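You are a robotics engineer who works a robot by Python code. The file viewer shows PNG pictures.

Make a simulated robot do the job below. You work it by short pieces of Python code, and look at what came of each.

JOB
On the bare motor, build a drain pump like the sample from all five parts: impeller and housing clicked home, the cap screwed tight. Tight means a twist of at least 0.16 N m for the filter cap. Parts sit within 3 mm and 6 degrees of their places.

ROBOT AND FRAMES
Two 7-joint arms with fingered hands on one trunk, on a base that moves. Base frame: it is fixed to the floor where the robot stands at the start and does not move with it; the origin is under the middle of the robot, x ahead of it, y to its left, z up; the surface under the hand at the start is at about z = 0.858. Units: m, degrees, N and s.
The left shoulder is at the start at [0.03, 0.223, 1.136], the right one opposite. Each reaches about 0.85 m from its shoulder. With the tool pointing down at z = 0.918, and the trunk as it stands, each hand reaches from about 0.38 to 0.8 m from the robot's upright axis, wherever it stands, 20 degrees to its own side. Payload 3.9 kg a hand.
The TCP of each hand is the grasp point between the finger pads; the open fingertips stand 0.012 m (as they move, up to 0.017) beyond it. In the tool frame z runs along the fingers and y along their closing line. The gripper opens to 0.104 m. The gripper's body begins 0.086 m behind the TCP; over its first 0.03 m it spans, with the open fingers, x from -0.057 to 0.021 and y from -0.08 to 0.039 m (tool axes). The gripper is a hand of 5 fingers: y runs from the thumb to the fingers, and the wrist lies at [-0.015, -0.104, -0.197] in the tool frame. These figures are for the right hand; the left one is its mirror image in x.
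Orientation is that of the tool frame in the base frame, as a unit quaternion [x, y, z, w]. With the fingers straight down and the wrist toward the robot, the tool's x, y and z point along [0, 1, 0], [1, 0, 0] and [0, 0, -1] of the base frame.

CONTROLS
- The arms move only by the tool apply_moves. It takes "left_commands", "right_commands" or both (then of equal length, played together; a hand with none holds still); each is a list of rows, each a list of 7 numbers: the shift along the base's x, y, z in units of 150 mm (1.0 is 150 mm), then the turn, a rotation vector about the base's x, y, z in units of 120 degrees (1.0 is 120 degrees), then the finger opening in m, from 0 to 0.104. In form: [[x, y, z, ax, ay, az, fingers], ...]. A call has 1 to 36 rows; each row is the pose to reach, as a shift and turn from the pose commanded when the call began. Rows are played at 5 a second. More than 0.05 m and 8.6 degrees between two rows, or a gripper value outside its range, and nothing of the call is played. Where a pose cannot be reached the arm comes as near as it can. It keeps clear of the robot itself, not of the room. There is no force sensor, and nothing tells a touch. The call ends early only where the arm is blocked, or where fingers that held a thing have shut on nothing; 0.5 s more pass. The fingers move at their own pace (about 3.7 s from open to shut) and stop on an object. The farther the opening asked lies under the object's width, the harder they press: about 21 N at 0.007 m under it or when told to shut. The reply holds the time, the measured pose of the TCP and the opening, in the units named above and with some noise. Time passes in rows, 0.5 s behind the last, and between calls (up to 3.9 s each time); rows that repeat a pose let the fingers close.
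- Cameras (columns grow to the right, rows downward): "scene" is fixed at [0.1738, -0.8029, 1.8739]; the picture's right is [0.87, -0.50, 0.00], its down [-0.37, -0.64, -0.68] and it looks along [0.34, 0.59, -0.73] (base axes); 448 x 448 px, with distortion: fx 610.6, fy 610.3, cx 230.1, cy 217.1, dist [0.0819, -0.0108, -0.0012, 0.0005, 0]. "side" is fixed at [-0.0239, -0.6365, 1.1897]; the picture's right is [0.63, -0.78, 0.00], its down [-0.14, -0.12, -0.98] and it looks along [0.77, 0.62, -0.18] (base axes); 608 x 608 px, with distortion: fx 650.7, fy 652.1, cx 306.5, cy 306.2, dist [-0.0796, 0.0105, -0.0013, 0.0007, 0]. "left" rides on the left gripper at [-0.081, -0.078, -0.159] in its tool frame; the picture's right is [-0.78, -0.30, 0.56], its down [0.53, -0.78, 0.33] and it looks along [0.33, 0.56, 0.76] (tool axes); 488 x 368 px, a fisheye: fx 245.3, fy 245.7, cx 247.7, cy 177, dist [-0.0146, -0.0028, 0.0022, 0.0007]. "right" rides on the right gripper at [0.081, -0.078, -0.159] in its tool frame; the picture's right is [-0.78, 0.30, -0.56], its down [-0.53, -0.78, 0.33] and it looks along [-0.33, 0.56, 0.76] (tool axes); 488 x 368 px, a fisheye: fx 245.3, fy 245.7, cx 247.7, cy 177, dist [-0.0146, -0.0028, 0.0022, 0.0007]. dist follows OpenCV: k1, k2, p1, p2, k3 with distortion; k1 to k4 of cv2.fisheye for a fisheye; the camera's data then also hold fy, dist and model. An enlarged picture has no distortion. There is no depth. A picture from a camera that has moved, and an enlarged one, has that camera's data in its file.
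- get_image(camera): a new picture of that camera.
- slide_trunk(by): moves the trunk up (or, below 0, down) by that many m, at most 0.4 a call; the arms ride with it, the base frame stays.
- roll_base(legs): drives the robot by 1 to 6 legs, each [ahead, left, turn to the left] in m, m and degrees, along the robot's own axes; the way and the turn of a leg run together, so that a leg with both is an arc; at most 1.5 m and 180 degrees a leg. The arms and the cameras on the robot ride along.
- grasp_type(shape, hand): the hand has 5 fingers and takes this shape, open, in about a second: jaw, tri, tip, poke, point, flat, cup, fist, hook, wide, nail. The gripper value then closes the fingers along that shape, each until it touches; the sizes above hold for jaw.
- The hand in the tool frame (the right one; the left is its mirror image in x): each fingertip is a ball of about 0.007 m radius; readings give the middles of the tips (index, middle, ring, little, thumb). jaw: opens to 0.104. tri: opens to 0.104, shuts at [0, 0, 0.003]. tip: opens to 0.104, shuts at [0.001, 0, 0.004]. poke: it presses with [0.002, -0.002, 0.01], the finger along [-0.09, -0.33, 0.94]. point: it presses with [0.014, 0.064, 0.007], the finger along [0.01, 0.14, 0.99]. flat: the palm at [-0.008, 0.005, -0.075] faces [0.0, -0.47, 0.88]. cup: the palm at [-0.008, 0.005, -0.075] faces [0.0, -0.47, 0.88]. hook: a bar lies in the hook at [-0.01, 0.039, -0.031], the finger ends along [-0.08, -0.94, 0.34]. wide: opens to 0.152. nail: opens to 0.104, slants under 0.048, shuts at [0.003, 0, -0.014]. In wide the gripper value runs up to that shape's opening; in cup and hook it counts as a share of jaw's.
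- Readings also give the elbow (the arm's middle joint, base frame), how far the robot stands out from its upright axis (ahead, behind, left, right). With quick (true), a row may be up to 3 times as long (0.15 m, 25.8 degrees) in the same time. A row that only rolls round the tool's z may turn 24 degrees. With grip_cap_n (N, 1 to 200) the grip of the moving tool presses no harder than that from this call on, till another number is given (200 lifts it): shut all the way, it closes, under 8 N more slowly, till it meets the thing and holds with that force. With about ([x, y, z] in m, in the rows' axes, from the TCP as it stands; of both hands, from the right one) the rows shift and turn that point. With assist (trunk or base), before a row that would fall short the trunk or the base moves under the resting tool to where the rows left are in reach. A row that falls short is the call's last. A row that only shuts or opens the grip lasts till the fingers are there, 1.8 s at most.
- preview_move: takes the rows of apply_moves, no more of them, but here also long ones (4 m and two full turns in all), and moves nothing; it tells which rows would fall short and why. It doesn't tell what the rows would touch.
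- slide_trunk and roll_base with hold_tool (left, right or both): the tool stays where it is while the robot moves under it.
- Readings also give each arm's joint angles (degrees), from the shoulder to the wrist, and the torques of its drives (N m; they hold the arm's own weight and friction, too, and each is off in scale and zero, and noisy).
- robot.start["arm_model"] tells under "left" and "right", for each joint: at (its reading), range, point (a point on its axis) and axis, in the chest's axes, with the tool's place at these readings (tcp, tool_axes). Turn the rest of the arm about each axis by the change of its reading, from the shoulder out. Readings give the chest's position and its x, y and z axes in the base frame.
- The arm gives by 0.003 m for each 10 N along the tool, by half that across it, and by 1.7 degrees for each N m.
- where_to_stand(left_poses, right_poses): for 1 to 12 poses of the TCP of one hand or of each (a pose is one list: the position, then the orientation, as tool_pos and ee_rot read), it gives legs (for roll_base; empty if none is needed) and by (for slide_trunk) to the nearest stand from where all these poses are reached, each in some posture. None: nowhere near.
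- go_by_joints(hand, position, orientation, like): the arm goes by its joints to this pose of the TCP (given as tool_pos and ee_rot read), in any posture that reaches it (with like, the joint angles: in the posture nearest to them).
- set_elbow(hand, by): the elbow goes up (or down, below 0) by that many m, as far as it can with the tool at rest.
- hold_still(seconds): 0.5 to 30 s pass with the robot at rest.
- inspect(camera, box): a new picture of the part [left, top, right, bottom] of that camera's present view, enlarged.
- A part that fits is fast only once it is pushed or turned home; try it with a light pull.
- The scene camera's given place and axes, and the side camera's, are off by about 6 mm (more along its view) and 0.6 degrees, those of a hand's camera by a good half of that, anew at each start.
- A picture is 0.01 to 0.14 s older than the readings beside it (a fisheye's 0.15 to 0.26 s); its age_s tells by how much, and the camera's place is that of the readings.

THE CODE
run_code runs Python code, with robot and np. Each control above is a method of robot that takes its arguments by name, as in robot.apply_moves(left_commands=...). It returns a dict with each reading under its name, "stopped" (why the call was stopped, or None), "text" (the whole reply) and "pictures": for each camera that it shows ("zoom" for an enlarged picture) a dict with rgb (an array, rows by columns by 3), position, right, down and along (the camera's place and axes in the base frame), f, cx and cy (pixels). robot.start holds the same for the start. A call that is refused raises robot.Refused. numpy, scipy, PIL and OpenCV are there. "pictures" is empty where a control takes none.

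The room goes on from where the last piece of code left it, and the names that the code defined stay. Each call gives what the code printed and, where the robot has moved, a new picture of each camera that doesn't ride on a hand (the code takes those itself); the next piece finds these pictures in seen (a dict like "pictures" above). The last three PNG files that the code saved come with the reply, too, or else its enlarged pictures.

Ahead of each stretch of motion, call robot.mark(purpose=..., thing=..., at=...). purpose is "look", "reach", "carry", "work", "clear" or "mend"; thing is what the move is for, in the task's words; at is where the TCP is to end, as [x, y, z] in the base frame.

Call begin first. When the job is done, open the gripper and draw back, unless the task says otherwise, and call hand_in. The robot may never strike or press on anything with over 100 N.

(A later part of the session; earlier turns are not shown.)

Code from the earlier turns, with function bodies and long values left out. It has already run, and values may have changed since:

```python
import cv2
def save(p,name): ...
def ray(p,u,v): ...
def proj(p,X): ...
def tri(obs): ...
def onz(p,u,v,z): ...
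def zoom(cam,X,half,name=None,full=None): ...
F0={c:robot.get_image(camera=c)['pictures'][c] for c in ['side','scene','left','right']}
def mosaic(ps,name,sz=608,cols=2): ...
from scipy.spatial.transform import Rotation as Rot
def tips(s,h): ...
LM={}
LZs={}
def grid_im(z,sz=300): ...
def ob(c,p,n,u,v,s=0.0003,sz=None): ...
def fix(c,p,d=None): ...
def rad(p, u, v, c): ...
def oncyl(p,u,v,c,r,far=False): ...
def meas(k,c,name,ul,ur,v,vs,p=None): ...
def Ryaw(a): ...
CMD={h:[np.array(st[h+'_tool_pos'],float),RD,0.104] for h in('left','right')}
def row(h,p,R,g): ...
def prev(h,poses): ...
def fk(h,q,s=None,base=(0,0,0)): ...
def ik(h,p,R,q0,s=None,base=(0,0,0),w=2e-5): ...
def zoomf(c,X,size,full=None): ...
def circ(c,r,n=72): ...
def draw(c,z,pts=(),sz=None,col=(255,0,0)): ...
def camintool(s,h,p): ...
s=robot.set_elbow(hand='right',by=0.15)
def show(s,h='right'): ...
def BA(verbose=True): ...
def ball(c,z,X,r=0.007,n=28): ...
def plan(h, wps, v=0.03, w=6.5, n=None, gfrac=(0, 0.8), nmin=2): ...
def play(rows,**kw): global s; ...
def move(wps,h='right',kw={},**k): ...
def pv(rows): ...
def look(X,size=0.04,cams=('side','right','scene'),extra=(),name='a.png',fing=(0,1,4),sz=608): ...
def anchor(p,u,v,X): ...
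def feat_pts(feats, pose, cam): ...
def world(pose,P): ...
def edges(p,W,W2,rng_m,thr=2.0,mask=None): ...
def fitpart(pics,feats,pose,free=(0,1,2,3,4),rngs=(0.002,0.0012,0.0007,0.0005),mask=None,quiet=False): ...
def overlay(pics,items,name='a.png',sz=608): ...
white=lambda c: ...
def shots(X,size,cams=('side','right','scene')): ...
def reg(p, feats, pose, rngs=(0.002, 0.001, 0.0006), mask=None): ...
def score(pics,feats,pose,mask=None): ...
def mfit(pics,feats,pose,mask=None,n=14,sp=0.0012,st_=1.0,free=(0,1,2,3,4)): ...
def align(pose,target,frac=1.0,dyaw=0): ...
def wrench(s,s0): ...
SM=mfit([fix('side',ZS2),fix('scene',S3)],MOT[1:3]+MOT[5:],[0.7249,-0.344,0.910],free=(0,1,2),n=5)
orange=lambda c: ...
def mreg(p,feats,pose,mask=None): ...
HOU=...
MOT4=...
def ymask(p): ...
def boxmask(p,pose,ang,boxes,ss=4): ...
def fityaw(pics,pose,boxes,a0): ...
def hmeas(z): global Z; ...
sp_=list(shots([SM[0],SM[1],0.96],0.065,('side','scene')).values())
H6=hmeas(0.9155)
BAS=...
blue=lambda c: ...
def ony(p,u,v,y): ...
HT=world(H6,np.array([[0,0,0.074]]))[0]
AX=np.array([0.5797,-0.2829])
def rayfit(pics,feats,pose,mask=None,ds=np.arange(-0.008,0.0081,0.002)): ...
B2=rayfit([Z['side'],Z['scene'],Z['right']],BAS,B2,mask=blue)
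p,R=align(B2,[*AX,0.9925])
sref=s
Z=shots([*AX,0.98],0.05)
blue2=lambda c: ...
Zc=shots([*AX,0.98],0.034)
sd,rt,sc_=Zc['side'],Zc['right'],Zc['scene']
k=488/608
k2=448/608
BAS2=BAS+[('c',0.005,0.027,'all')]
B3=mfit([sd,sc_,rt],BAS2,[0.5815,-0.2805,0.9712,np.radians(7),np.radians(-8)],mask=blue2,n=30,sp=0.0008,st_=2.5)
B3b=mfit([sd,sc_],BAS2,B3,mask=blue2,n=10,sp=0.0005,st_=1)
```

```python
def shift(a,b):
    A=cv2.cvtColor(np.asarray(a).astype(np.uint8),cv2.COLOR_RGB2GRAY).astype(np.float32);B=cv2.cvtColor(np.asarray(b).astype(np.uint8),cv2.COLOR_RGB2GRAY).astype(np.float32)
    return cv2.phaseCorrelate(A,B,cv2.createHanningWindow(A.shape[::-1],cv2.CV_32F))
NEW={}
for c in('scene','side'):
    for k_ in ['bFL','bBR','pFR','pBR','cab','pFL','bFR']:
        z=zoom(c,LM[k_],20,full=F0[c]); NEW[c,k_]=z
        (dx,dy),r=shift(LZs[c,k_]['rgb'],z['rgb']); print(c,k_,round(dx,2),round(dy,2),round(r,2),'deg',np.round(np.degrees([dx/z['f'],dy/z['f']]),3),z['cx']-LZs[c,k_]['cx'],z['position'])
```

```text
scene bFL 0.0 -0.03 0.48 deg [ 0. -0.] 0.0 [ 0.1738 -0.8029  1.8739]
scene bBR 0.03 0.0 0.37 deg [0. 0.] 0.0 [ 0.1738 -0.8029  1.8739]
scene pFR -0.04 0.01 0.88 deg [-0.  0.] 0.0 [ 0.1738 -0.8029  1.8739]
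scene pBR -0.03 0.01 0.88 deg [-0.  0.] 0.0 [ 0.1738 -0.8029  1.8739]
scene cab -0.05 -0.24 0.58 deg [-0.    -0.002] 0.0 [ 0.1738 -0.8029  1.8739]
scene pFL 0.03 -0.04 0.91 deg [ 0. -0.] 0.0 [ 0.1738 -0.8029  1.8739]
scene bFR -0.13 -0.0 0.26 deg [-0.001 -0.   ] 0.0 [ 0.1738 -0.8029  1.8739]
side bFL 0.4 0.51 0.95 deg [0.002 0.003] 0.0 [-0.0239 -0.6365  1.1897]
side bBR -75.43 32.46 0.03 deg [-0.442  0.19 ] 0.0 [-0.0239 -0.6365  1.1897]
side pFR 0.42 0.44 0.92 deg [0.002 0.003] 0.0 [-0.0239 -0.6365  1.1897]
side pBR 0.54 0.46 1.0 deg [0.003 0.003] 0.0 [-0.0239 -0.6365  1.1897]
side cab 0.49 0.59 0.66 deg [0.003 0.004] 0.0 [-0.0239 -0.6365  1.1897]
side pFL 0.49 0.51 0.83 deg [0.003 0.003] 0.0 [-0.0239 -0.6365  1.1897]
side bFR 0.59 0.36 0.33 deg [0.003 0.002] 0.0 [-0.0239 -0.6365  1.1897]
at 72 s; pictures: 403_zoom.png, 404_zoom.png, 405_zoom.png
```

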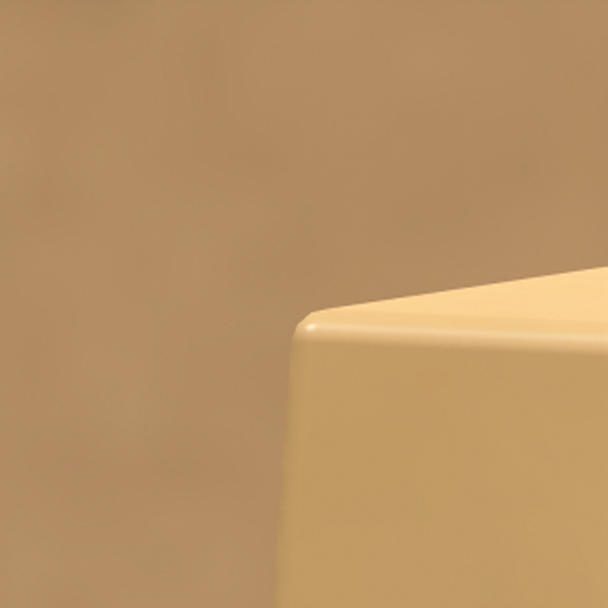

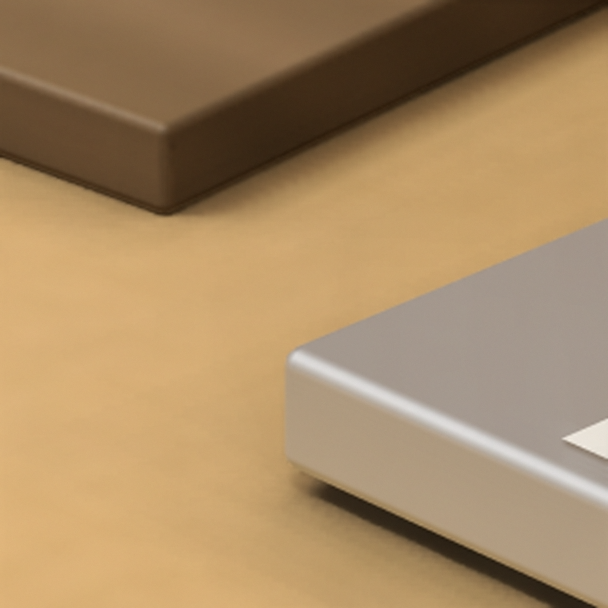

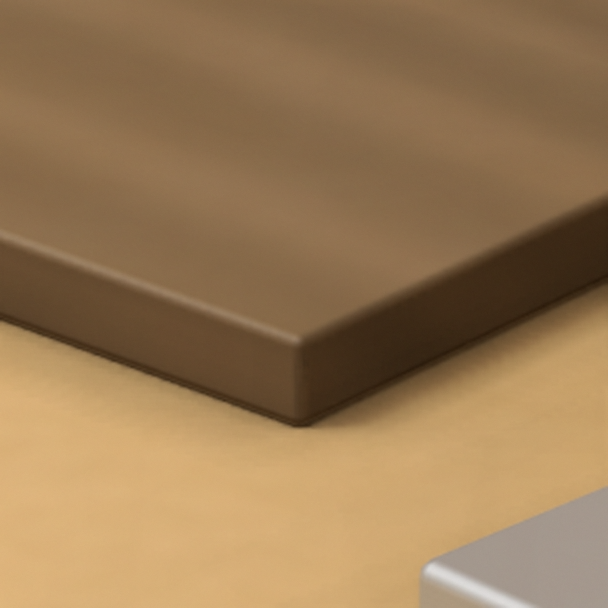

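```python
print({c:Zc[c]['age_s'] for c in Zc})
s=robot.hold_still(seconds=0.5); show(s); wrench(s,sref)
Zc=shots([*AX,0.98],0.04)
Hn=mfit([Zc['side'],Zc['scene']],HOU,H6,n=2,sp=0.0005)
B3=mfit([Zc['side'],Zc['scene']],BAS2,[0.580,-0.282,0.969,np.radians(4),np.radians(-4)],mask=blue2,n=20,sp=0.001,st_=2.5)
overlay(list(Zc.values()),[(BAS2,B3),(HOU,H6)],'a.png')
```

```text
{'side': 0.073, 'right': 0.186, 'scene': 0.11}
t 72.5 stopped None pos [0.58, -0.2839, 0.992] yaw,ry,rx [-0.19 -1.7  -1.87] grip 0.0019
 q [127.2, 70.2, -120.3, 111.9, 71.9, -59.5, 46.8] tau [11.05, -6.08, 6.75, -1.24, -0.7, 0.72, -0.03] elbow [0.2191, -0.4669, 1.1976] chest [0.0694, 0.0584, 1.1382]
 tips [[0.009, 0.0078, 0.0036], [-0.0091, 0.0074, 0.0044], [-0.0245, -0.0037, -0.0652], [-0.0375, -0.0048, -0.0698], [0.0016, -0.0099, 0.0031]]
dtau [ 1.26 -0.03  0.41 -0.27 -0.1   0.27  0.  ] force by hand [0.6 0.3 1.5]
 score 469 [0.57977, -0.28287, 0.91501] tilt [ 0.15 -0.15] to motor mm [-0.17 -0.25  4.98]
 score 468 [0.57974, -0.28288, 0.91502] tilt [ 0.16 -0.13] to motor mm [-0.19 -0.25  4.99]
 score 434 [0.58121, -0.28225, 0.96699] tilt [ 1.22 -0.19] to motor mm [ 1.28  0.37 56.96]
 score 434 [0.58121, -0.28225, 0.96699] tilt [ 1.21 -0.21] to motor mm [ 1.28  0.37 56.95]
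 score 434 [0.58121, -0.28225, 0.96699] tilt [ 1.22 -0.2 ] to motor mm [ 1.27  0.37 56.95]
at 72 s; pictures: scene, side, a.png
```

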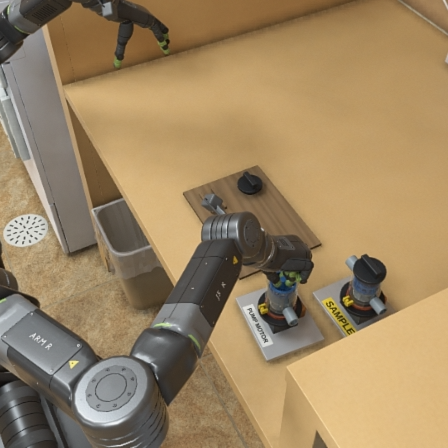

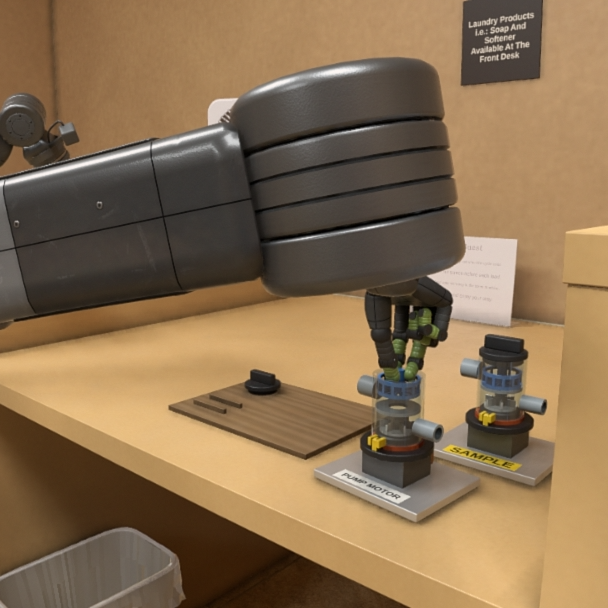

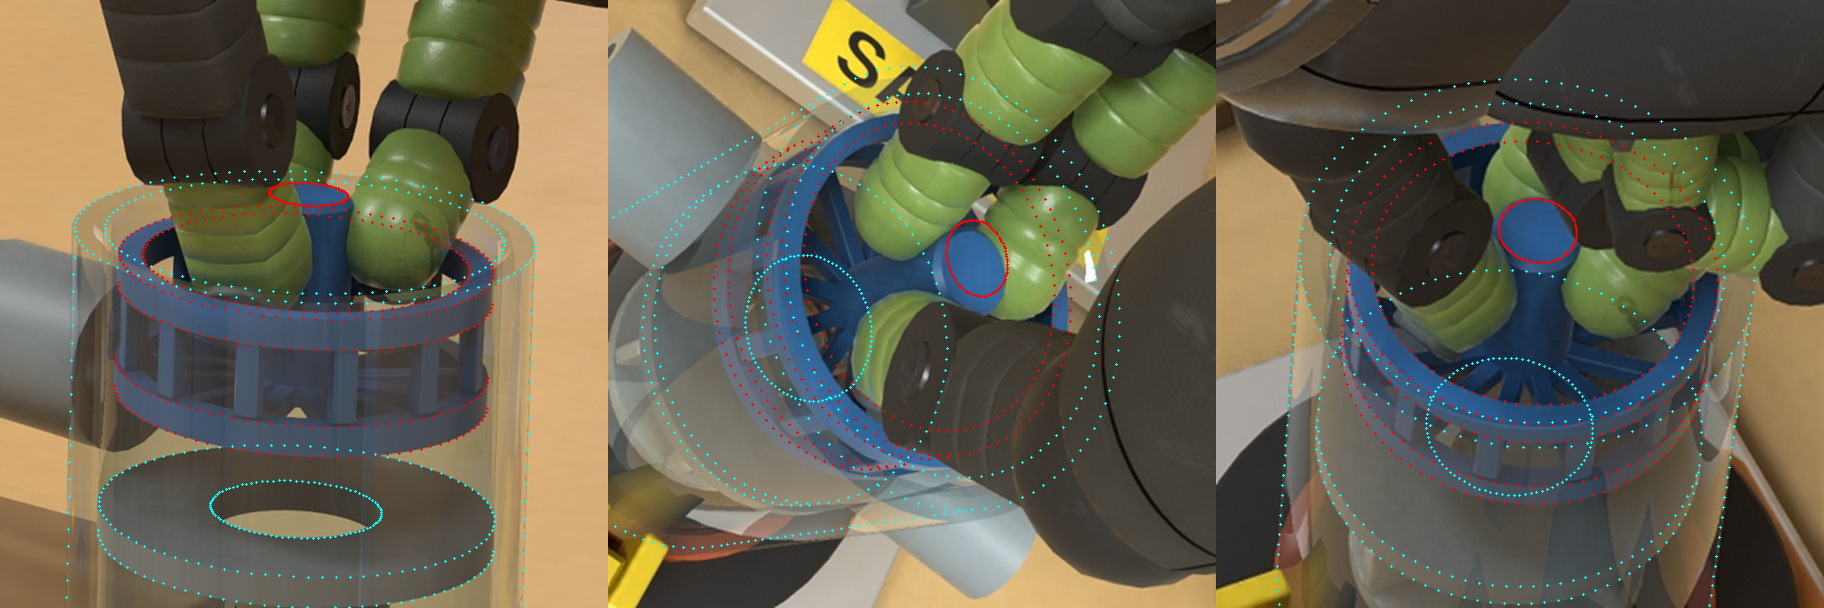

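```python
p,R,_=CMD['right']; p2=p+[-0.0013,-0.0004,-0.003]
robot.mark(purpose='carry',thing='filter basket',at=p2.tolist())
play({'right':[row('right',p+[-0.0012,-0.0004,-0.001],R,0),row('right',p2,R,0),row('right',p2,R,0.013)]})
wrench(s,sref)
Zc=shots([*AX,0.975],0.04)
B4=mfit([Zc['side'],Zc['scene']],BAS2,[*AX,0.952],mask=blue2,n=10,sp=0.001,st_=1)
overlay(list(Zc.values()),[(BAS2,B4)],'a.png')
```

```text
right cmd [ 0.5785 -0.2831  0.9891] [ 0.01 -1.66 -1.96]
t 74.6 stopped None pos [0.5788, -0.2836, 0.9892] yaw,ry,rx [-0.35 -1.7  -1.71] grip 0.0122
 q [127.1, 70.5, -120.3, 112.5, 71.4, -59.4, 47.2] tau [9.65, -6.57, 6.45, -1.32, -0.58, 0.53, -0.01] elbow [0.2194, -0.4653, 1.1982] chest [0.0697, 0.0583, 1.1382]
 tips [[0.0093, 0.0119, 0.0042], [-0.0085, 0.0114, 0.0035], [-0.0245, -0.0037, -0.0652], [-0.0375, -0.0048, -0.0698], [0.001, -0.0154, 0.003]]
dtau [-0.14 -0.52  0.11 -0.35  0.02  0.08  0.02] force by hand [ 0.5  0.3 -0.3]
 score 431 [0.57921, -0.28244, 0.95199] tilt [ 0.18 -0.16] to motor mm [-0.72  0.18 41.96]
 score 429 [0.57921, -0.28244, 0.95199] tilt [ 0.18 -0.15] to motor mm [-0.73  0.19 41.96]
 score 428 [0.57921, -0.28244, 0.95199] tilt [ 0.18 -0.15] to motor mm [-0.73  0.19 41.96]
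at 75 s; pictures: scene, side, a.png
```

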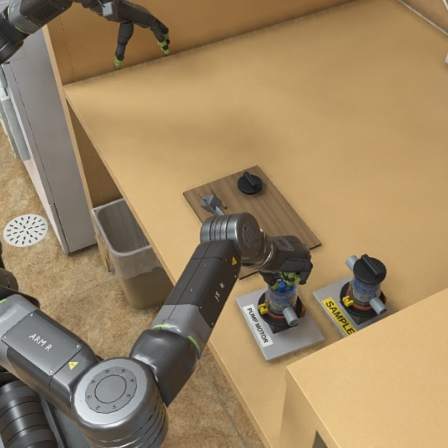

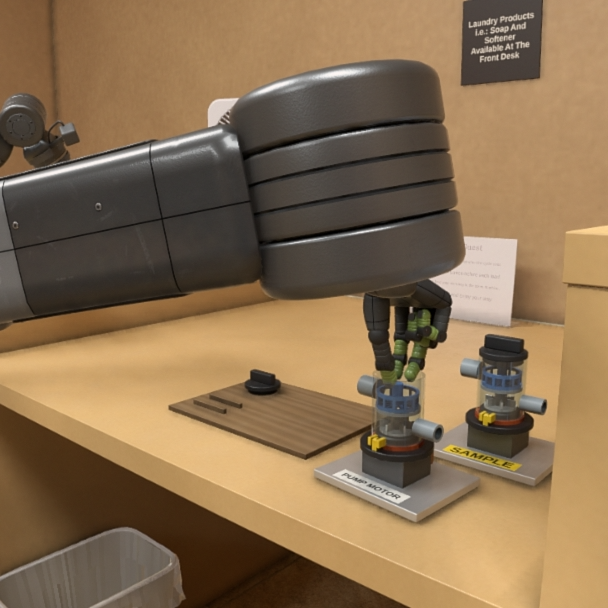

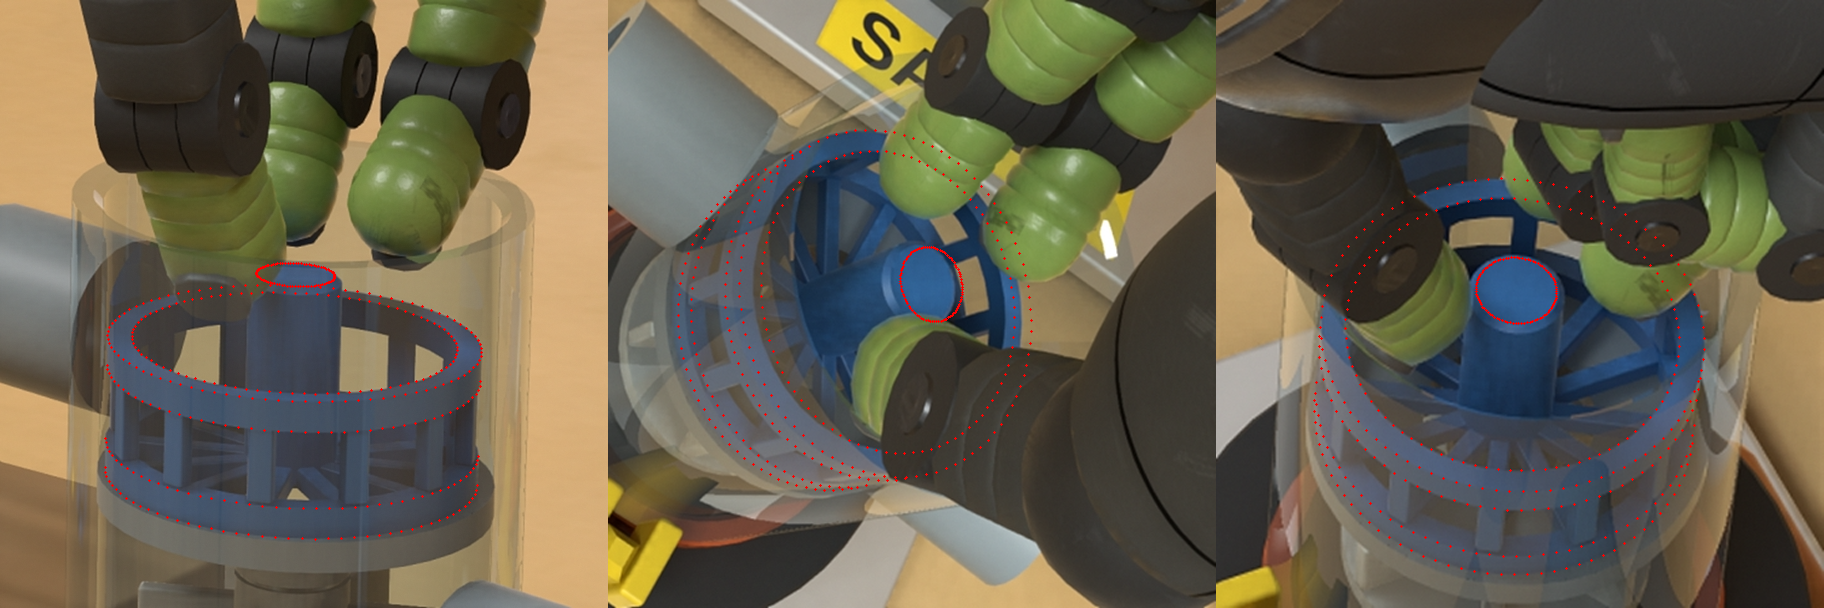

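```python
CAP=[('c',0.0293,0.0095,'near'),('c',0.0293,0.015,'near'),('c',0.0288,0.0156,'far'),('s',0.0293,0.0098,0.0148,8),('s',0.0247,0.003,0.006,5),('c',0.0283,0.016,'near')]
cp=list(shots([0.7172,0.0508,0.883],0.042,('side','scene')).values())
C0=mfit(cp,CAP,[0.7172,0.0508,0.8666],n=4,sp=0.0005,free=(0,1,2))
overlay(cp,[(CAP,C0)],'a.png')
p,R,_=CMD['right']
def pv2(poses):
    t=robot.preview_move(right_commands=[[float(x) for x in row('right',p,Ryaw(a),0.03)] for p,a in poses])['text']; print([l for l in t.split('\n') if 'fingertips' not in l])
def capT(a,z): return np.array([*AX,z])+Ryaw(a).apply([0.007,0,0])
pv2([(p+[0,0,0.04],0),([0.717,0.057,0.98],-2),([0.717,0.057,0.895],-2),([0.717,0.057,0.98],-2),([0.64,-0.12,1.04],40)]+[(capT(a,1.01),a) for a in (80,60,30,0,-30,-60,-80,-90,-100,-110,-120)])
pv2([(capT(a,1.01),a) for a in (0,30,60,70,80,90,100,110,120)])
```

```text
score 272 [0.71842, 0.05178, 0.86571] tilt [0. 0.] to motor mm [138.49 334.4  -44.32]
 score 272 [0.71842, 0.05178, 0.86571] tilt [0. 0.] to motor mm [138.49 334.4  -44.32]
 score 272 [0.71842, 0.05178, 0.86571] tilt [0. 0.] to motor mm [138.49 334.4  -44.33]
['every row is in reach']
['every row is in reach']
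at 75 s; pictures: scene, side, a.png
```

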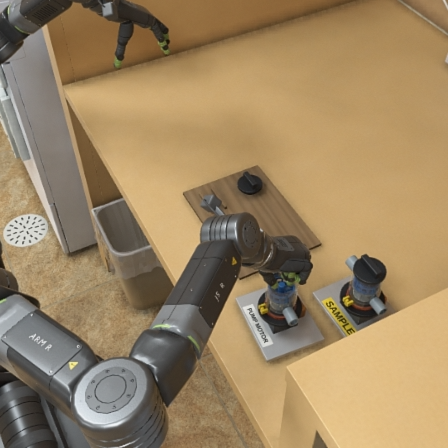

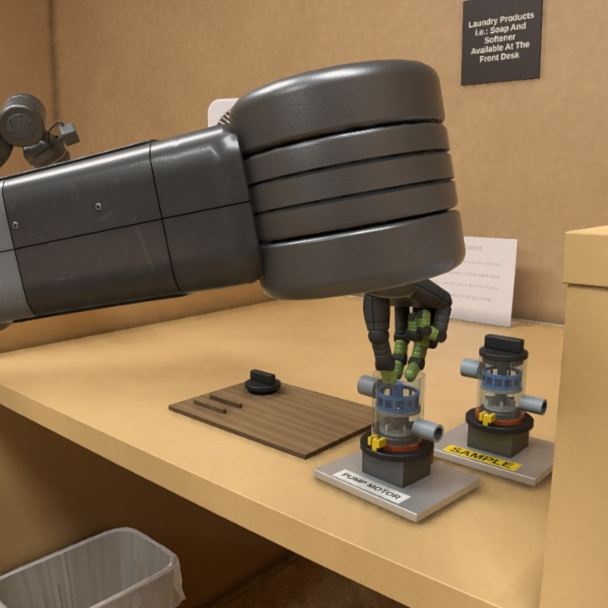

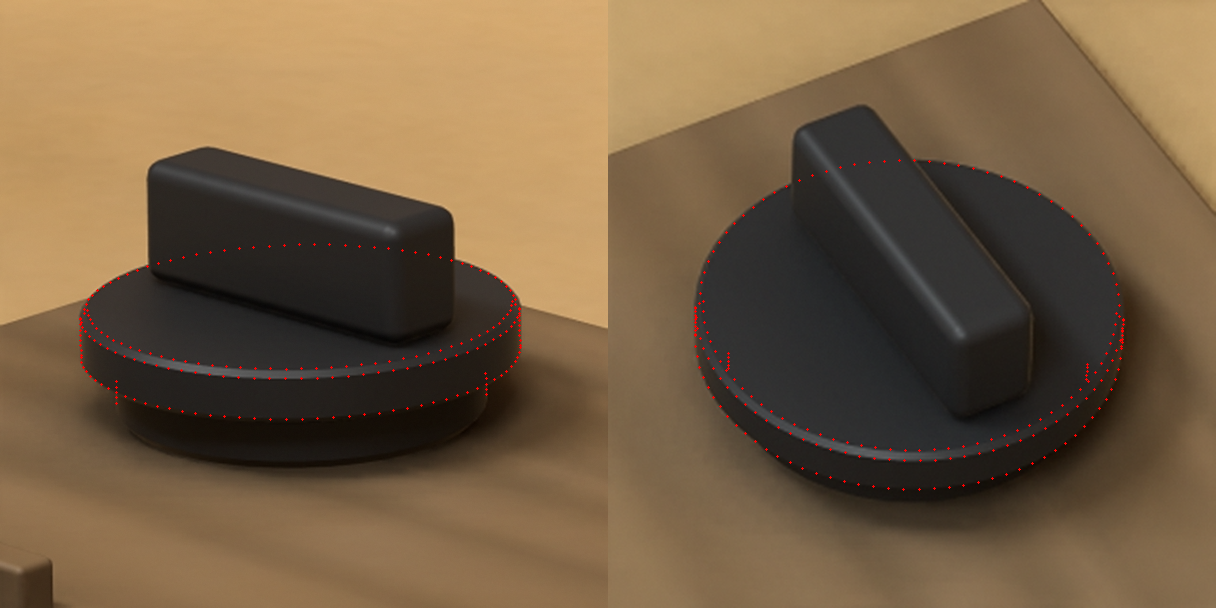

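```python
k2=448/608
a=tri([(cp[0],156,164),(cp[1],(801-608)*k2,134*k2)]);b=tri([(cp[0],391,231),(cp[1],(958-608)*k2,335*k2)]);print(a,b)
a=onz(cp[1],(801-608)*k2,134*k2,0.8972);b=onz(cp[1],(958-608)*k2,335*k2,0.8972); print(np.degrees(np.arctan2(*(a-b)[1::-1])),np.linalg.norm(a-b))
a=onz(cp[1],(868-608)*k2,106*k2,0.8972);b=onz(cp[1],(1029-608)*k2,304*k2,0.8972); print(np.degrees(np.arctan2(*(a-b)[1::-1])))
p,R,_=CMD['right']
up=p+[0.003,0.012,0.045]
robot.mark(purpose='clear',thing='filter basket',at=up.tolist())
move([(p+[0,0,0.018],R,0.013),(up,0,0.04)],v=0.02)
robot.mark(purpose='reach',thing='filter cap',at=[0.718,0.058,0.895])
s=robot.grasp_type(shape='jaw',hand='right'); CMD['right'][2]=0.104; show(s)
gp=np.array([0.7181,0.0514,0.8975])+Ryaw(-2.3).apply([0.006,0.0005,0])
rows={'right':plan('right',[([0.65,-0.11,1.02],-1,0.034),(gp+[-0.004,-0.012,0.055],-2.3,None),(gp+[0,0,0.02],-2.3,None),(gp,-2.3,None)],v=0.028)}
if pv(rows): play(rows,grip_cap_n=200)
Zr=look(C0[:3]+[0,0,0.025],0.05,fing=(0,1,2,3,4))
```

```text
(array([0.7137, 0.0733, 0.8983]), [np.float64(0.1), np.float64(0.1)]) (array([0.7122, 0.0298, 0.8975]), [np.float64(0.1), np.float64(0.1)])
87.4977521132959 0.0442827028483412
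88.22059134478978
right cmd [ 0.5815 -0.2711  1.0341] [0. 0. 0.]
t 76.0 stopped None pos [0.5818, -0.2708, 1.0335] yaw,ry,rx [ 0.    0.24 -0.08] grip 0.0398
 q [132.2, 67.0, -119.0, 109.0, 80.6, -63.8, 44.2] tau [10.64, -6.19, 6.27, -1.91, -0.53, 0.5, -0.1] elbow [0.2302, -0.4578, 1.2189] chest [0.0694, 0.0588, 1.1382]
 tips [[0.0084, 0.0275, 0.0041], [-0.009, 0.0275, 0.0044], [-0.0257, -0.0074, -0.0559], [-0.0369, -0.0075, -0.0631], [0.0001, -0.0281, 0.0028]]
t 76.9 stopped None pos [0.5819, -0.2713, 1.0334] yaw,ry,rx [ 0.    0.24 -0.08] grip 0.1009
 q [132.2, 67.0, -119.0, 108.9, 80.6, -63.8, 44.1] tau [10.49, -6.14, 6.54, -1.5, -0.63, 0.56, -0.11] elbow [0.2286, -0.455, 1.2174] chest [0.0693, 0.0588, 1.1382]
 tips [[0.0063, 0.0579, 0.0028], [-0.0113, 0.0588, 0.005], [-0.0267, 0.0509, 0.002], [-0.0431, 0.0471, -0.0142], [0.0, -0.0586, 0.002]]
['every row is in reach']
right cmd [0.7188 0.0574 0.8975] [-2.3  0.  -0. ]
t 82.2 stopped None pos [0.7174, 0.0572, 0.8974] yaw,ry,rx [-2.11  0.24  0.09] grip 0.035
 q [104.8, 6.4, -117.1, 67.8, 72.8, -55.4, 75.4] tau [18.64, 0.8, 4.88, -2.3, -0.67, 0.23, -0.06] elbow [0.4318, -0.1817, 1.1924] chest [0.0705, 0.0604, 1.1382]
 tips [[0.0062, 0.0238, 0.0039], [-0.0106, 0.0236, 0.0037], [-0.0276, 0.0246, -0.0007], [-0.043, 0.0269, -0.0129], [-0.0007, -0.0255, 0.0031]]
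at 82 s; pictures: scene, side, a.png
```

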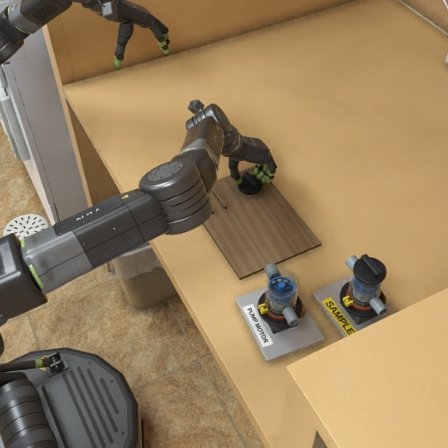

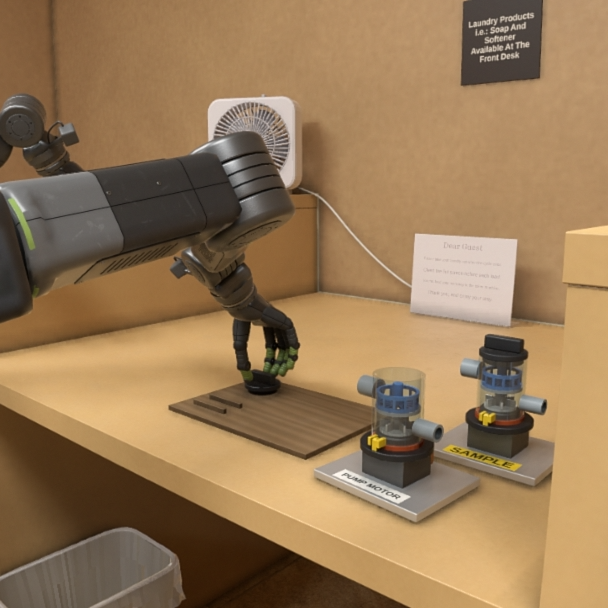

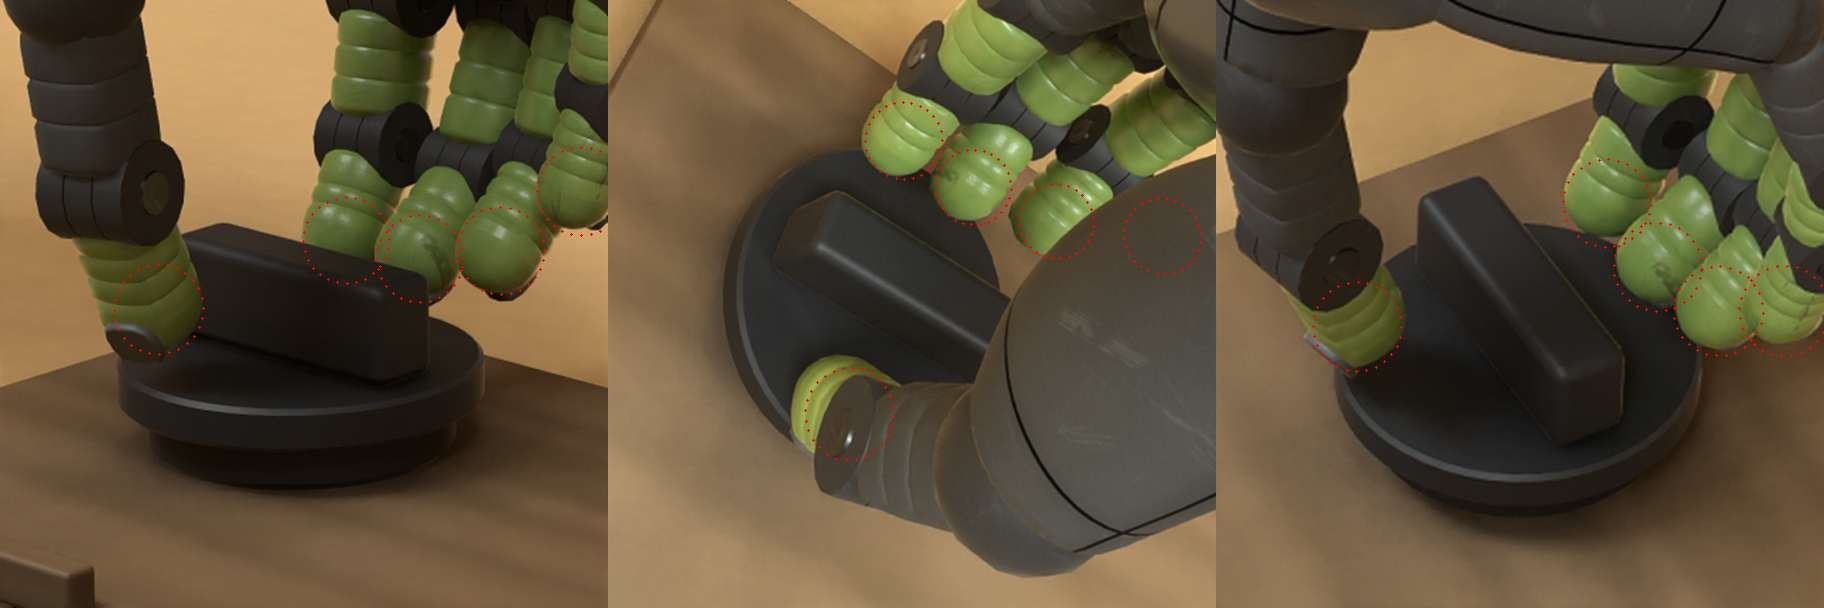

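```python
gp=CMD['right'][0]+[0.001,0,-0.0033]
robot.mark(purpose='reach',thing='filter cap',at=gp.tolist())
r1=row('right',gp,Ryaw(-2.3),0.026)
play({'right':[r1,r1[:6]+[0.0],r1[:6]+[0.0]]})
Z=shots(C0[:3]+[0,0,0.02],0.05)
dark=lambda c:c.max(1)<110
C1=mfit([Z['side'],Z['scene']],CAP,C0,n=10,sp=0.0015,mask=dark)
overlay(list(Z.values()),[(CAP,C1)])
```

```text
right cmd [0.7198 0.0574 0.8942] [-2.3  0.  -0. ]
t 84.2 stopped None pos [0.7179, 0.0572, 0.8951] yaw,ry,rx [-2.11  0.16  0.  ] grip 0.005
 q [104.4, 6.3, -117.2, 67.5, 72.5, -55.1, 75.4] tau [18.22, 0.91, 4.84, -2.32, -0.65, 0.04, -0.09] elbow [0.4309, -0.1822, 1.1874] chest [0.0703, 0.0606, 1.1382]
 tips [[0.0054, 0.0112, 0.0046], [-0.0117, 0.0094, 0.0039], [-0.0277, 0.0062, -0.0004], [-0.0422, 0.0054, -0.0117], [0.0016, -0.0119, 0.0036]]
 score 258 [0.71569, 0.05196, 0.86637] tilt [-0.47  0.5 ] to motor mm [135.76 334.59 -43.66]
 score 258 [0.71569, 0.05195, 0.86637] tilt [-0.47  0.5 ] to motor mm [135.76 334.58 -43.66]
 score 258 [0.71569, 0.05196, 0.86637] tilt [-0.47  0.51] to motor mm [135.76 334.59 -43.66]
at 84 s; pictures: scene, side, a.png
```

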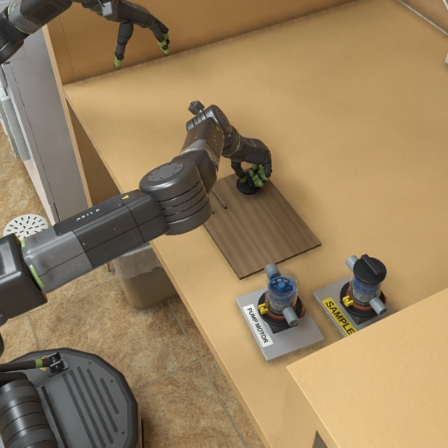

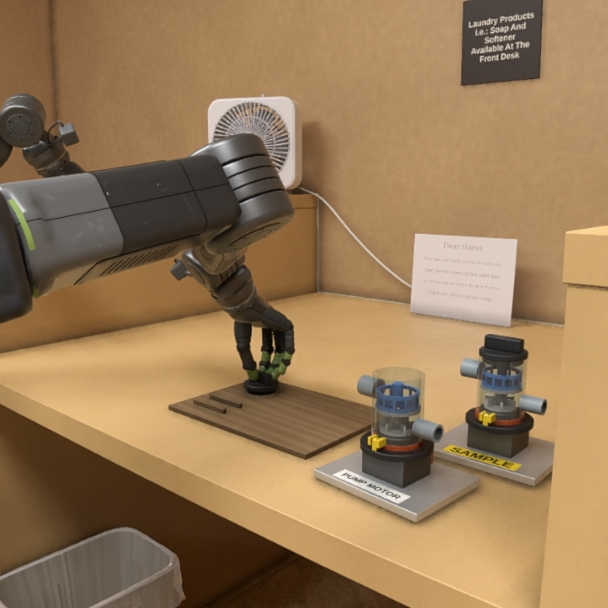

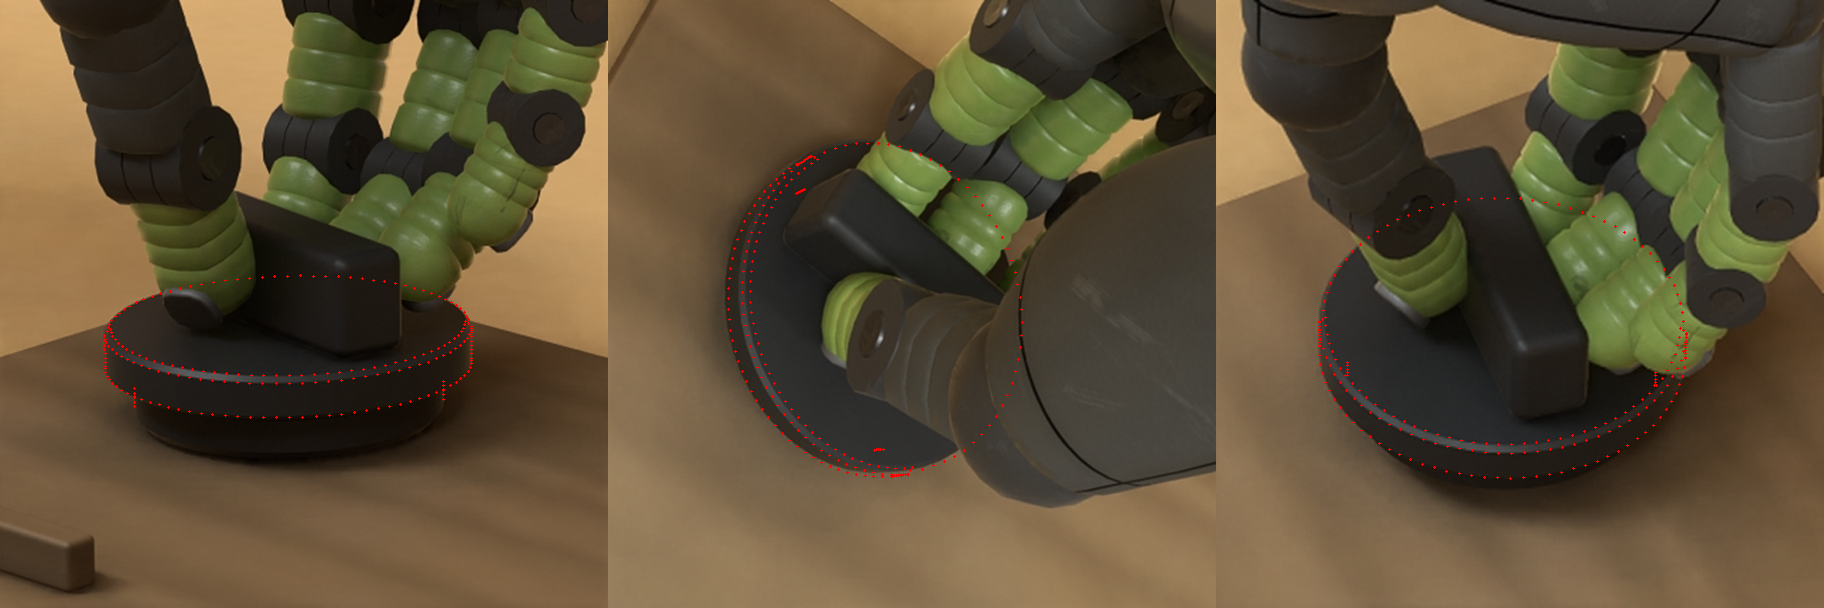

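```python
p0,R0_,_=CMD['right']
Cc=C1.copy();Cc[3:]=0;Cc[0]+=0.0012
tg,R=align(Cc,[*AX,0.9955],dyaw=87.3)
rows={'right':plan('right',[(p0+[-0.002,-0.004,0.04],0,None),([0.655,-0.10,1.015],36,None),(tg+[0.012,0.03,0.014],77,None),(tg,R,None)],v=0.027,w=6.5)}
q=np.array(s['right_joint angles'])
for r in rows['right'][2::3]:
    r=np.array(r); q,e=ik('right',p0+r[:3]*.15,Rot.from_rotvec(np.radians(r[3:6]*120))*R0_,q,s); P,M,pts,_=fk('right',q,s); print(np.round(q),pts[3],pts[5])
if pv(rows):
    robot.mark(purpose='carry',thing='filter cap',at=(tg-[0,0,0.014]).tolist())
    play(rows)
Z=shots([*AX,0.985],0.06)
PUMP=[(f[0],f[1],f[2]+0.005,(f[3]+0.005 if f[0]=='s' else f[3]))+tuple(f[4:]) for f in HOU if f[1]>0.02]+MOT4+[(f[0],f[1],f[2]+0.042,f[3]) for f in BAS]
overlay(list(Z.values()),[(CAP,[*AX,0.9955]),(HOU[:2],H6)])
```

```text
[ 107.    8. -115.   69.   75.  -56.   71.] [ 0.4294 -0.1875  1.2041] [0.6137 0.0402 1.1268]
[ 112.   17. -113.   77.   79.  -54.   59.] [ 0.415  -0.2393  1.2267] [ 0.6034 -0.0094  1.1679]
[ 114.   33. -109.   87.   87.  -51.   35.] [ 0.381  -0.3208  1.228 ] [ 0.5876 -0.1013  1.1973]
[ 112.   45. -103.   89.  100.  -54.    5.] [ 0.3432 -0.3797  1.2083] [ 0.5781 -0.1885  1.2149]
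[109.  54. -96.  87. 113. -62. -25.] [ 0.3129 -0.4129  1.1893] [ 0.5748 -0.2653  1.227 ]
[107.  58. -91.  80. 123. -76. -51.] [ 0.2937 -0.4292  1.1783] [ 0.5762 -0.3352  1.2341]
[104.  60. -90.  74. 127. -86. -68.] [ 0.2863 -0.4353  1.1698] [ 0.5799 -0.3821  1.2225]
['every row is in reach']
right cmd [ 0.5744 -0.2797  1.0233] [85.  0. -0.]
t 89.5 stopped None pos [0.5744, -0.2798, 1.0237] yaw,ry,rx [84.61  0.23 -0.1 ] grip 0.0034
 q [106.0, 60.3, -92.6, 74.1, 128.2, -86.2, -68.9] tau [13.12, -2.22, 6.13, -0.14, 0.66, 0.31, 0.03] elbow [0.2858, -0.4359, 1.1756] chest [0.0691, 0.059, 1.1388]
 tips [[0.0054, 0.0099, 0.0039], [-0.0097, 0.0093, 0.0043], [-0.0283, 0.0076, 0.0001], [-0.0422, 0.0054, -0.0117], [-0.0002, -0.0129, 0.0033]]
at 90 s; pictures: scene, side, a.png
```

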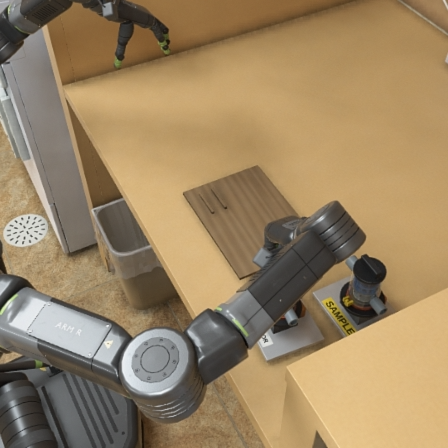

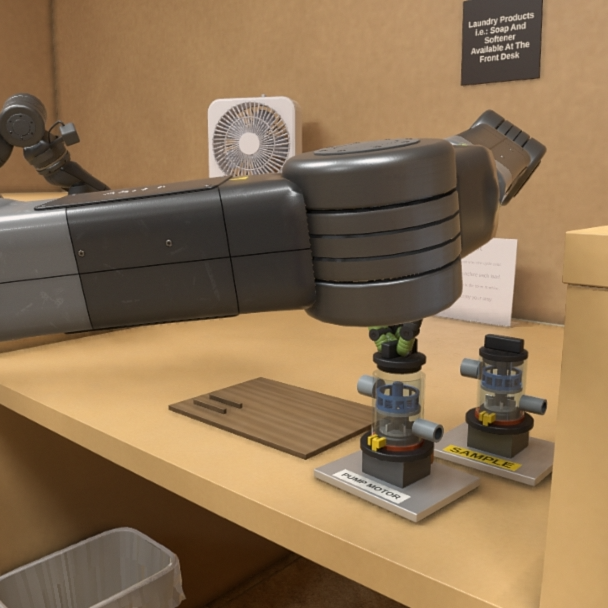

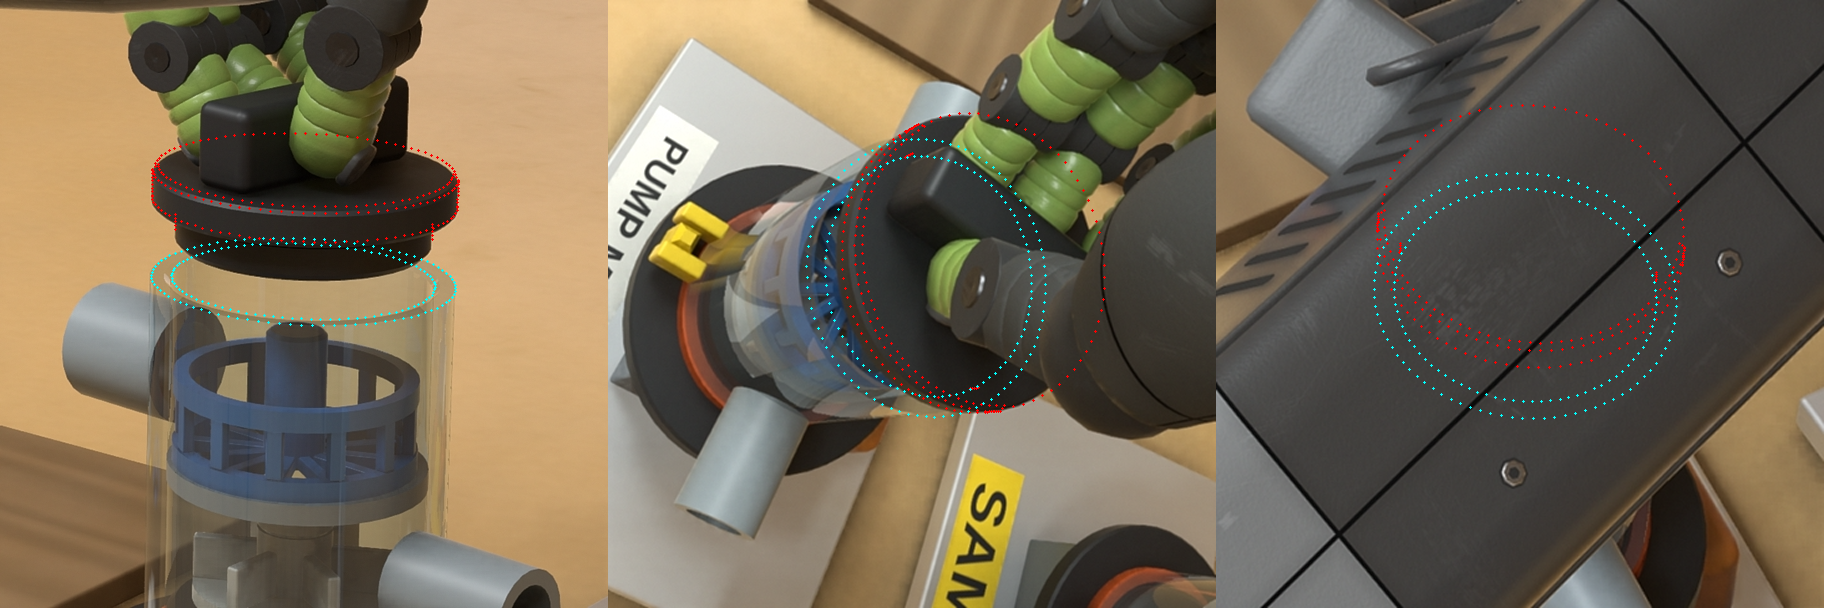

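```python
Z['right']=mreg(Z['right'],PUMP,np.array([0.57985,-0.28275,0.91,0,0]))
CAP2=CAP+[('c',0.0235,0.0009,'near')]
C2=mfit([Z['side'],Z['right']],CAP,[*AX,0.9955],n=14,sp=0.0012,mask=dark)
C2=rayfit([Z['side'],Z['right']],CAP,C2,mask=dark,ds=np.arange(-0.004,0.0041,0.001))
overlay([Z['side'],Z['right']],[(CAP2,C2),(PUMP,[0.57985,-0.28275,0.91])],sz=900)
```

```text
reg score 373 [ 1.19 -0.39  2.84]
 score 204 [0.5812, -0.28317, 0.99394] tilt [-1.01  0.27] to motor mm [ 1.27 -0.54 83.91]
 score 203 [0.58119, -0.28311, 0.99399] tilt [-0.85  0.25] to motor mm [ 1.26 -0.48 83.96]
 score 190 [0.57779, -0.28397, 0.99514] tilt [-0.07  0.23] to motor mm [-2.14 -1.34 85.11]
 score 205 [0.58119, -0.28318, 0.99391] tilt [-1.04  0.34] to axis mm [ 1.49 -0.28]
 score 205 [0.5812, -0.28318, 0.99391] tilt [-1.05  0.33] to axis mm [ 1.5  -0.28]
 score 203 [0.58117, -0.28318, 0.99393] tilt [-1.03  0.33] to axis mm [ 1.47 -0.28]
at 90 s; pictures: a.png
```

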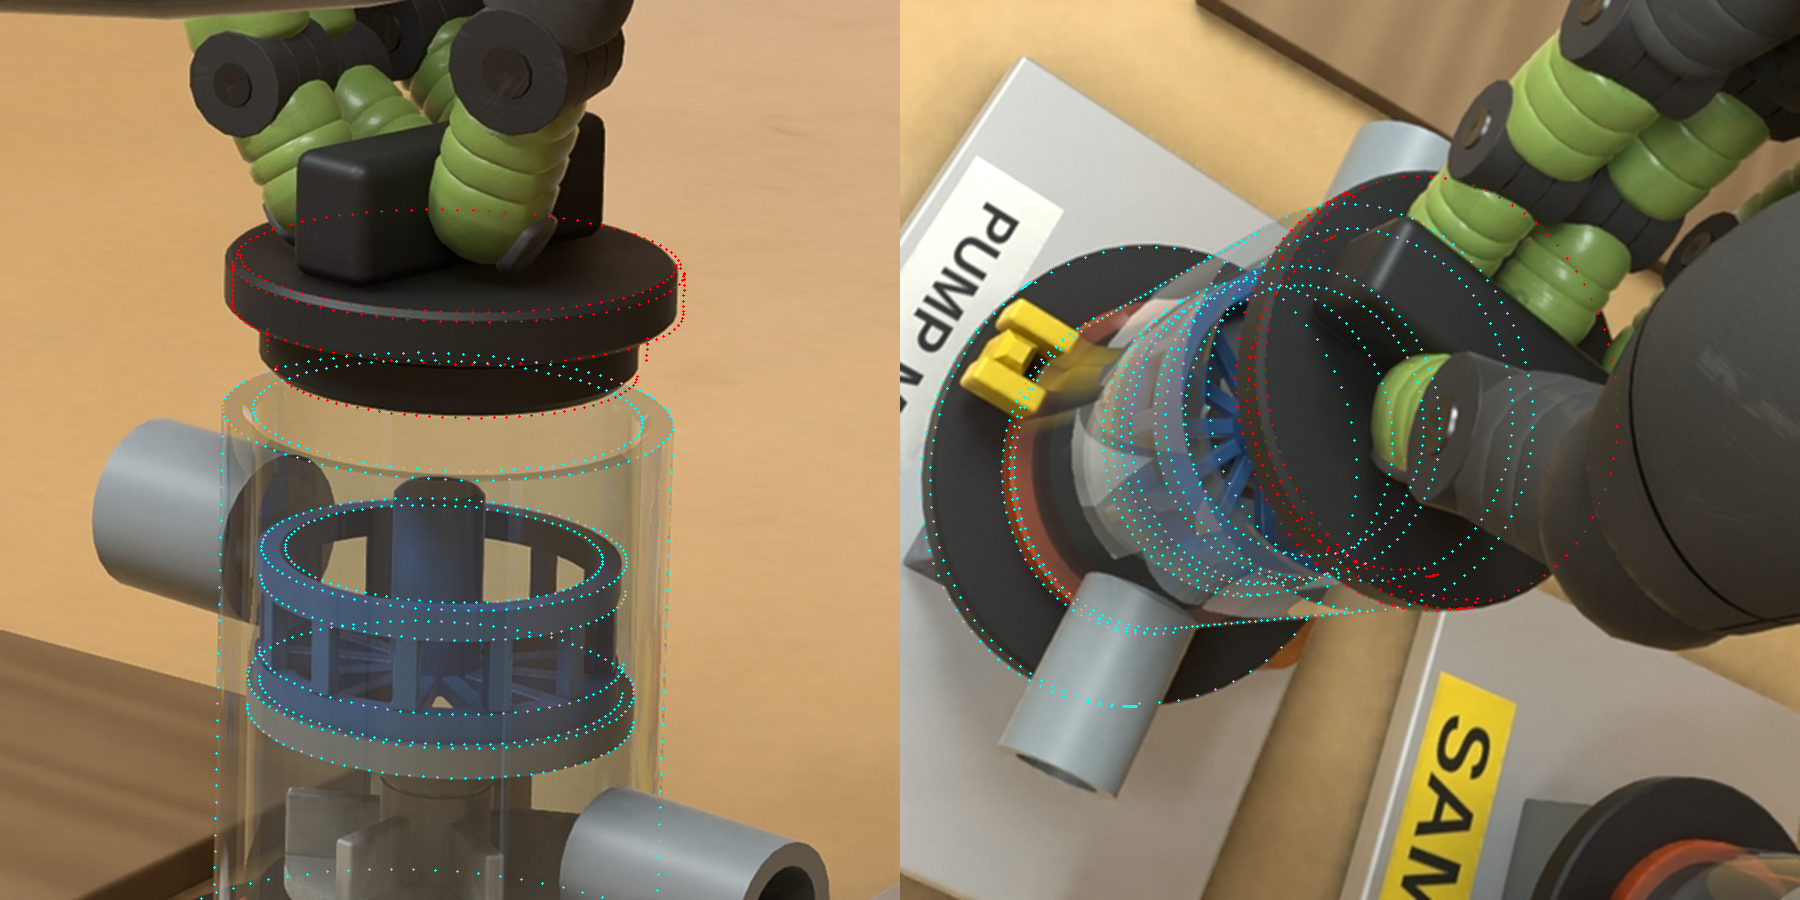

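```python
p,R,_=CMD['right']; p=p+[-0.0006,-0.0003,0]
robot.mark(purpose='carry',thing='filter cap',at=(p-[0,0,0.011]).tolist())
sref=s
play({'right':[row('right',p-[0,0,d],R,0) for d in(0.0015,0.004,0.0065,0.009,0.0105,0.011)]})
wrench(s,sref)
PO=np.array([0.57985,-0.28275,0.91,0,0])
def cmeas(z,cams=('side','right')):
    global Z
    Z=shots([*AX,0.985],0.055)
    Z['right']=mreg(Z['right'],PUMP,PO)
    C=mfit([Z[c] for c in cams],CAP,[*AX,z],n=10,sp=0.0012,mask=dark)
    Cs=mfit([Z['side']],CAP,[*C[:2],z],n=6,sp=0.0012,mask=dark,free=(2,3,4))
    overlay(list(Z.values()),[(CAP,C),(HOU[:1],H6)]); return C
C3=cmeas(0.9835)
SC=mfit(sp_[:1],CAP,[SM[0],SM[1],0.9797],free=(2,),n=4,sp=0.0005,mask=dark)
```

```text
right cmd [ 0.5738 -0.28    1.0123] [85.  0. -0.]
t 91.1 stopped None pos [0.5737, -0.2815, 1.0149] yaw,ry,rx [84.96  0.11  0.01] grip 0.0034
 q [104.8, 60.6, -92.4, 74.3, 128.1, -85.5, -69.8] tau [10.9, -3.9, 4.91, 0.11, 0.32, 0.99, -0.24] elbow [0.2837, -0.4371, 1.1699] chest [0.0674, 0.0577, 1.1385]
 tips [[0.0055, 0.0096, 0.0047], [-0.0098, 0.008, 0.0044], [-0.0287, 0.0067, 0.0004], [-0.0422, 0.0054, -0.0117], [-0.0002, -0.0129, 0.0033]]
dtau [-2.22 -1.68 -1.22  0.25 -0.34  0.68 -0.27] force by hand [ 3.5  2.4 -5.7]
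reg score 243 [ 0.68 -0.12  0.22]
 score 172 [0.57808, -0.2837, 0.98677] tilt [ 0.16 -0.37] to motor mm [-1.85 -1.07 76.74]
 score 168 [0.57908, -0.28314, 0.98646] tilt [ 0.21 -0.41] to motor mm [-0.85 -0.51 76.43]
 score 158 [0.57685, -0.28528, 0.986] tilt [-0.01  1.62] to motor mm [-3.09 -2.66 75.97]
 score 139 [0.57808, -0.2837, 0.98675] tilt [ 0.12 -0.34] to motor mm [-1.85 -1.07 76.72]
 score 55 [0.57808, -0.2837, 0.98094] tilt [-0.25 -2.35] to motor mm [-1.85 -1.07 70.91]
 score 55 [0.57808, -0.2837, 0.98179] tilt [ 0.82 -1.46] to motor mm [-1.85 -1.07 71.76]
 score 124 [0.72623, -0.34389, 0.98029] tilt [0. 0.] to motor mm [146.3  -61.26  70.26]
 score 124 [0.72623, -0.34389, 0.98031] tilt [0. 0.] to motor mm [146.3  -61.26  70.27]
 score 124 [0.72623, -0.34389, 0.98031] tilt [0. 0.] to motor mm [146.3  -61.26  70.28]
at 91 s; pictures: scene, side, a.png
```

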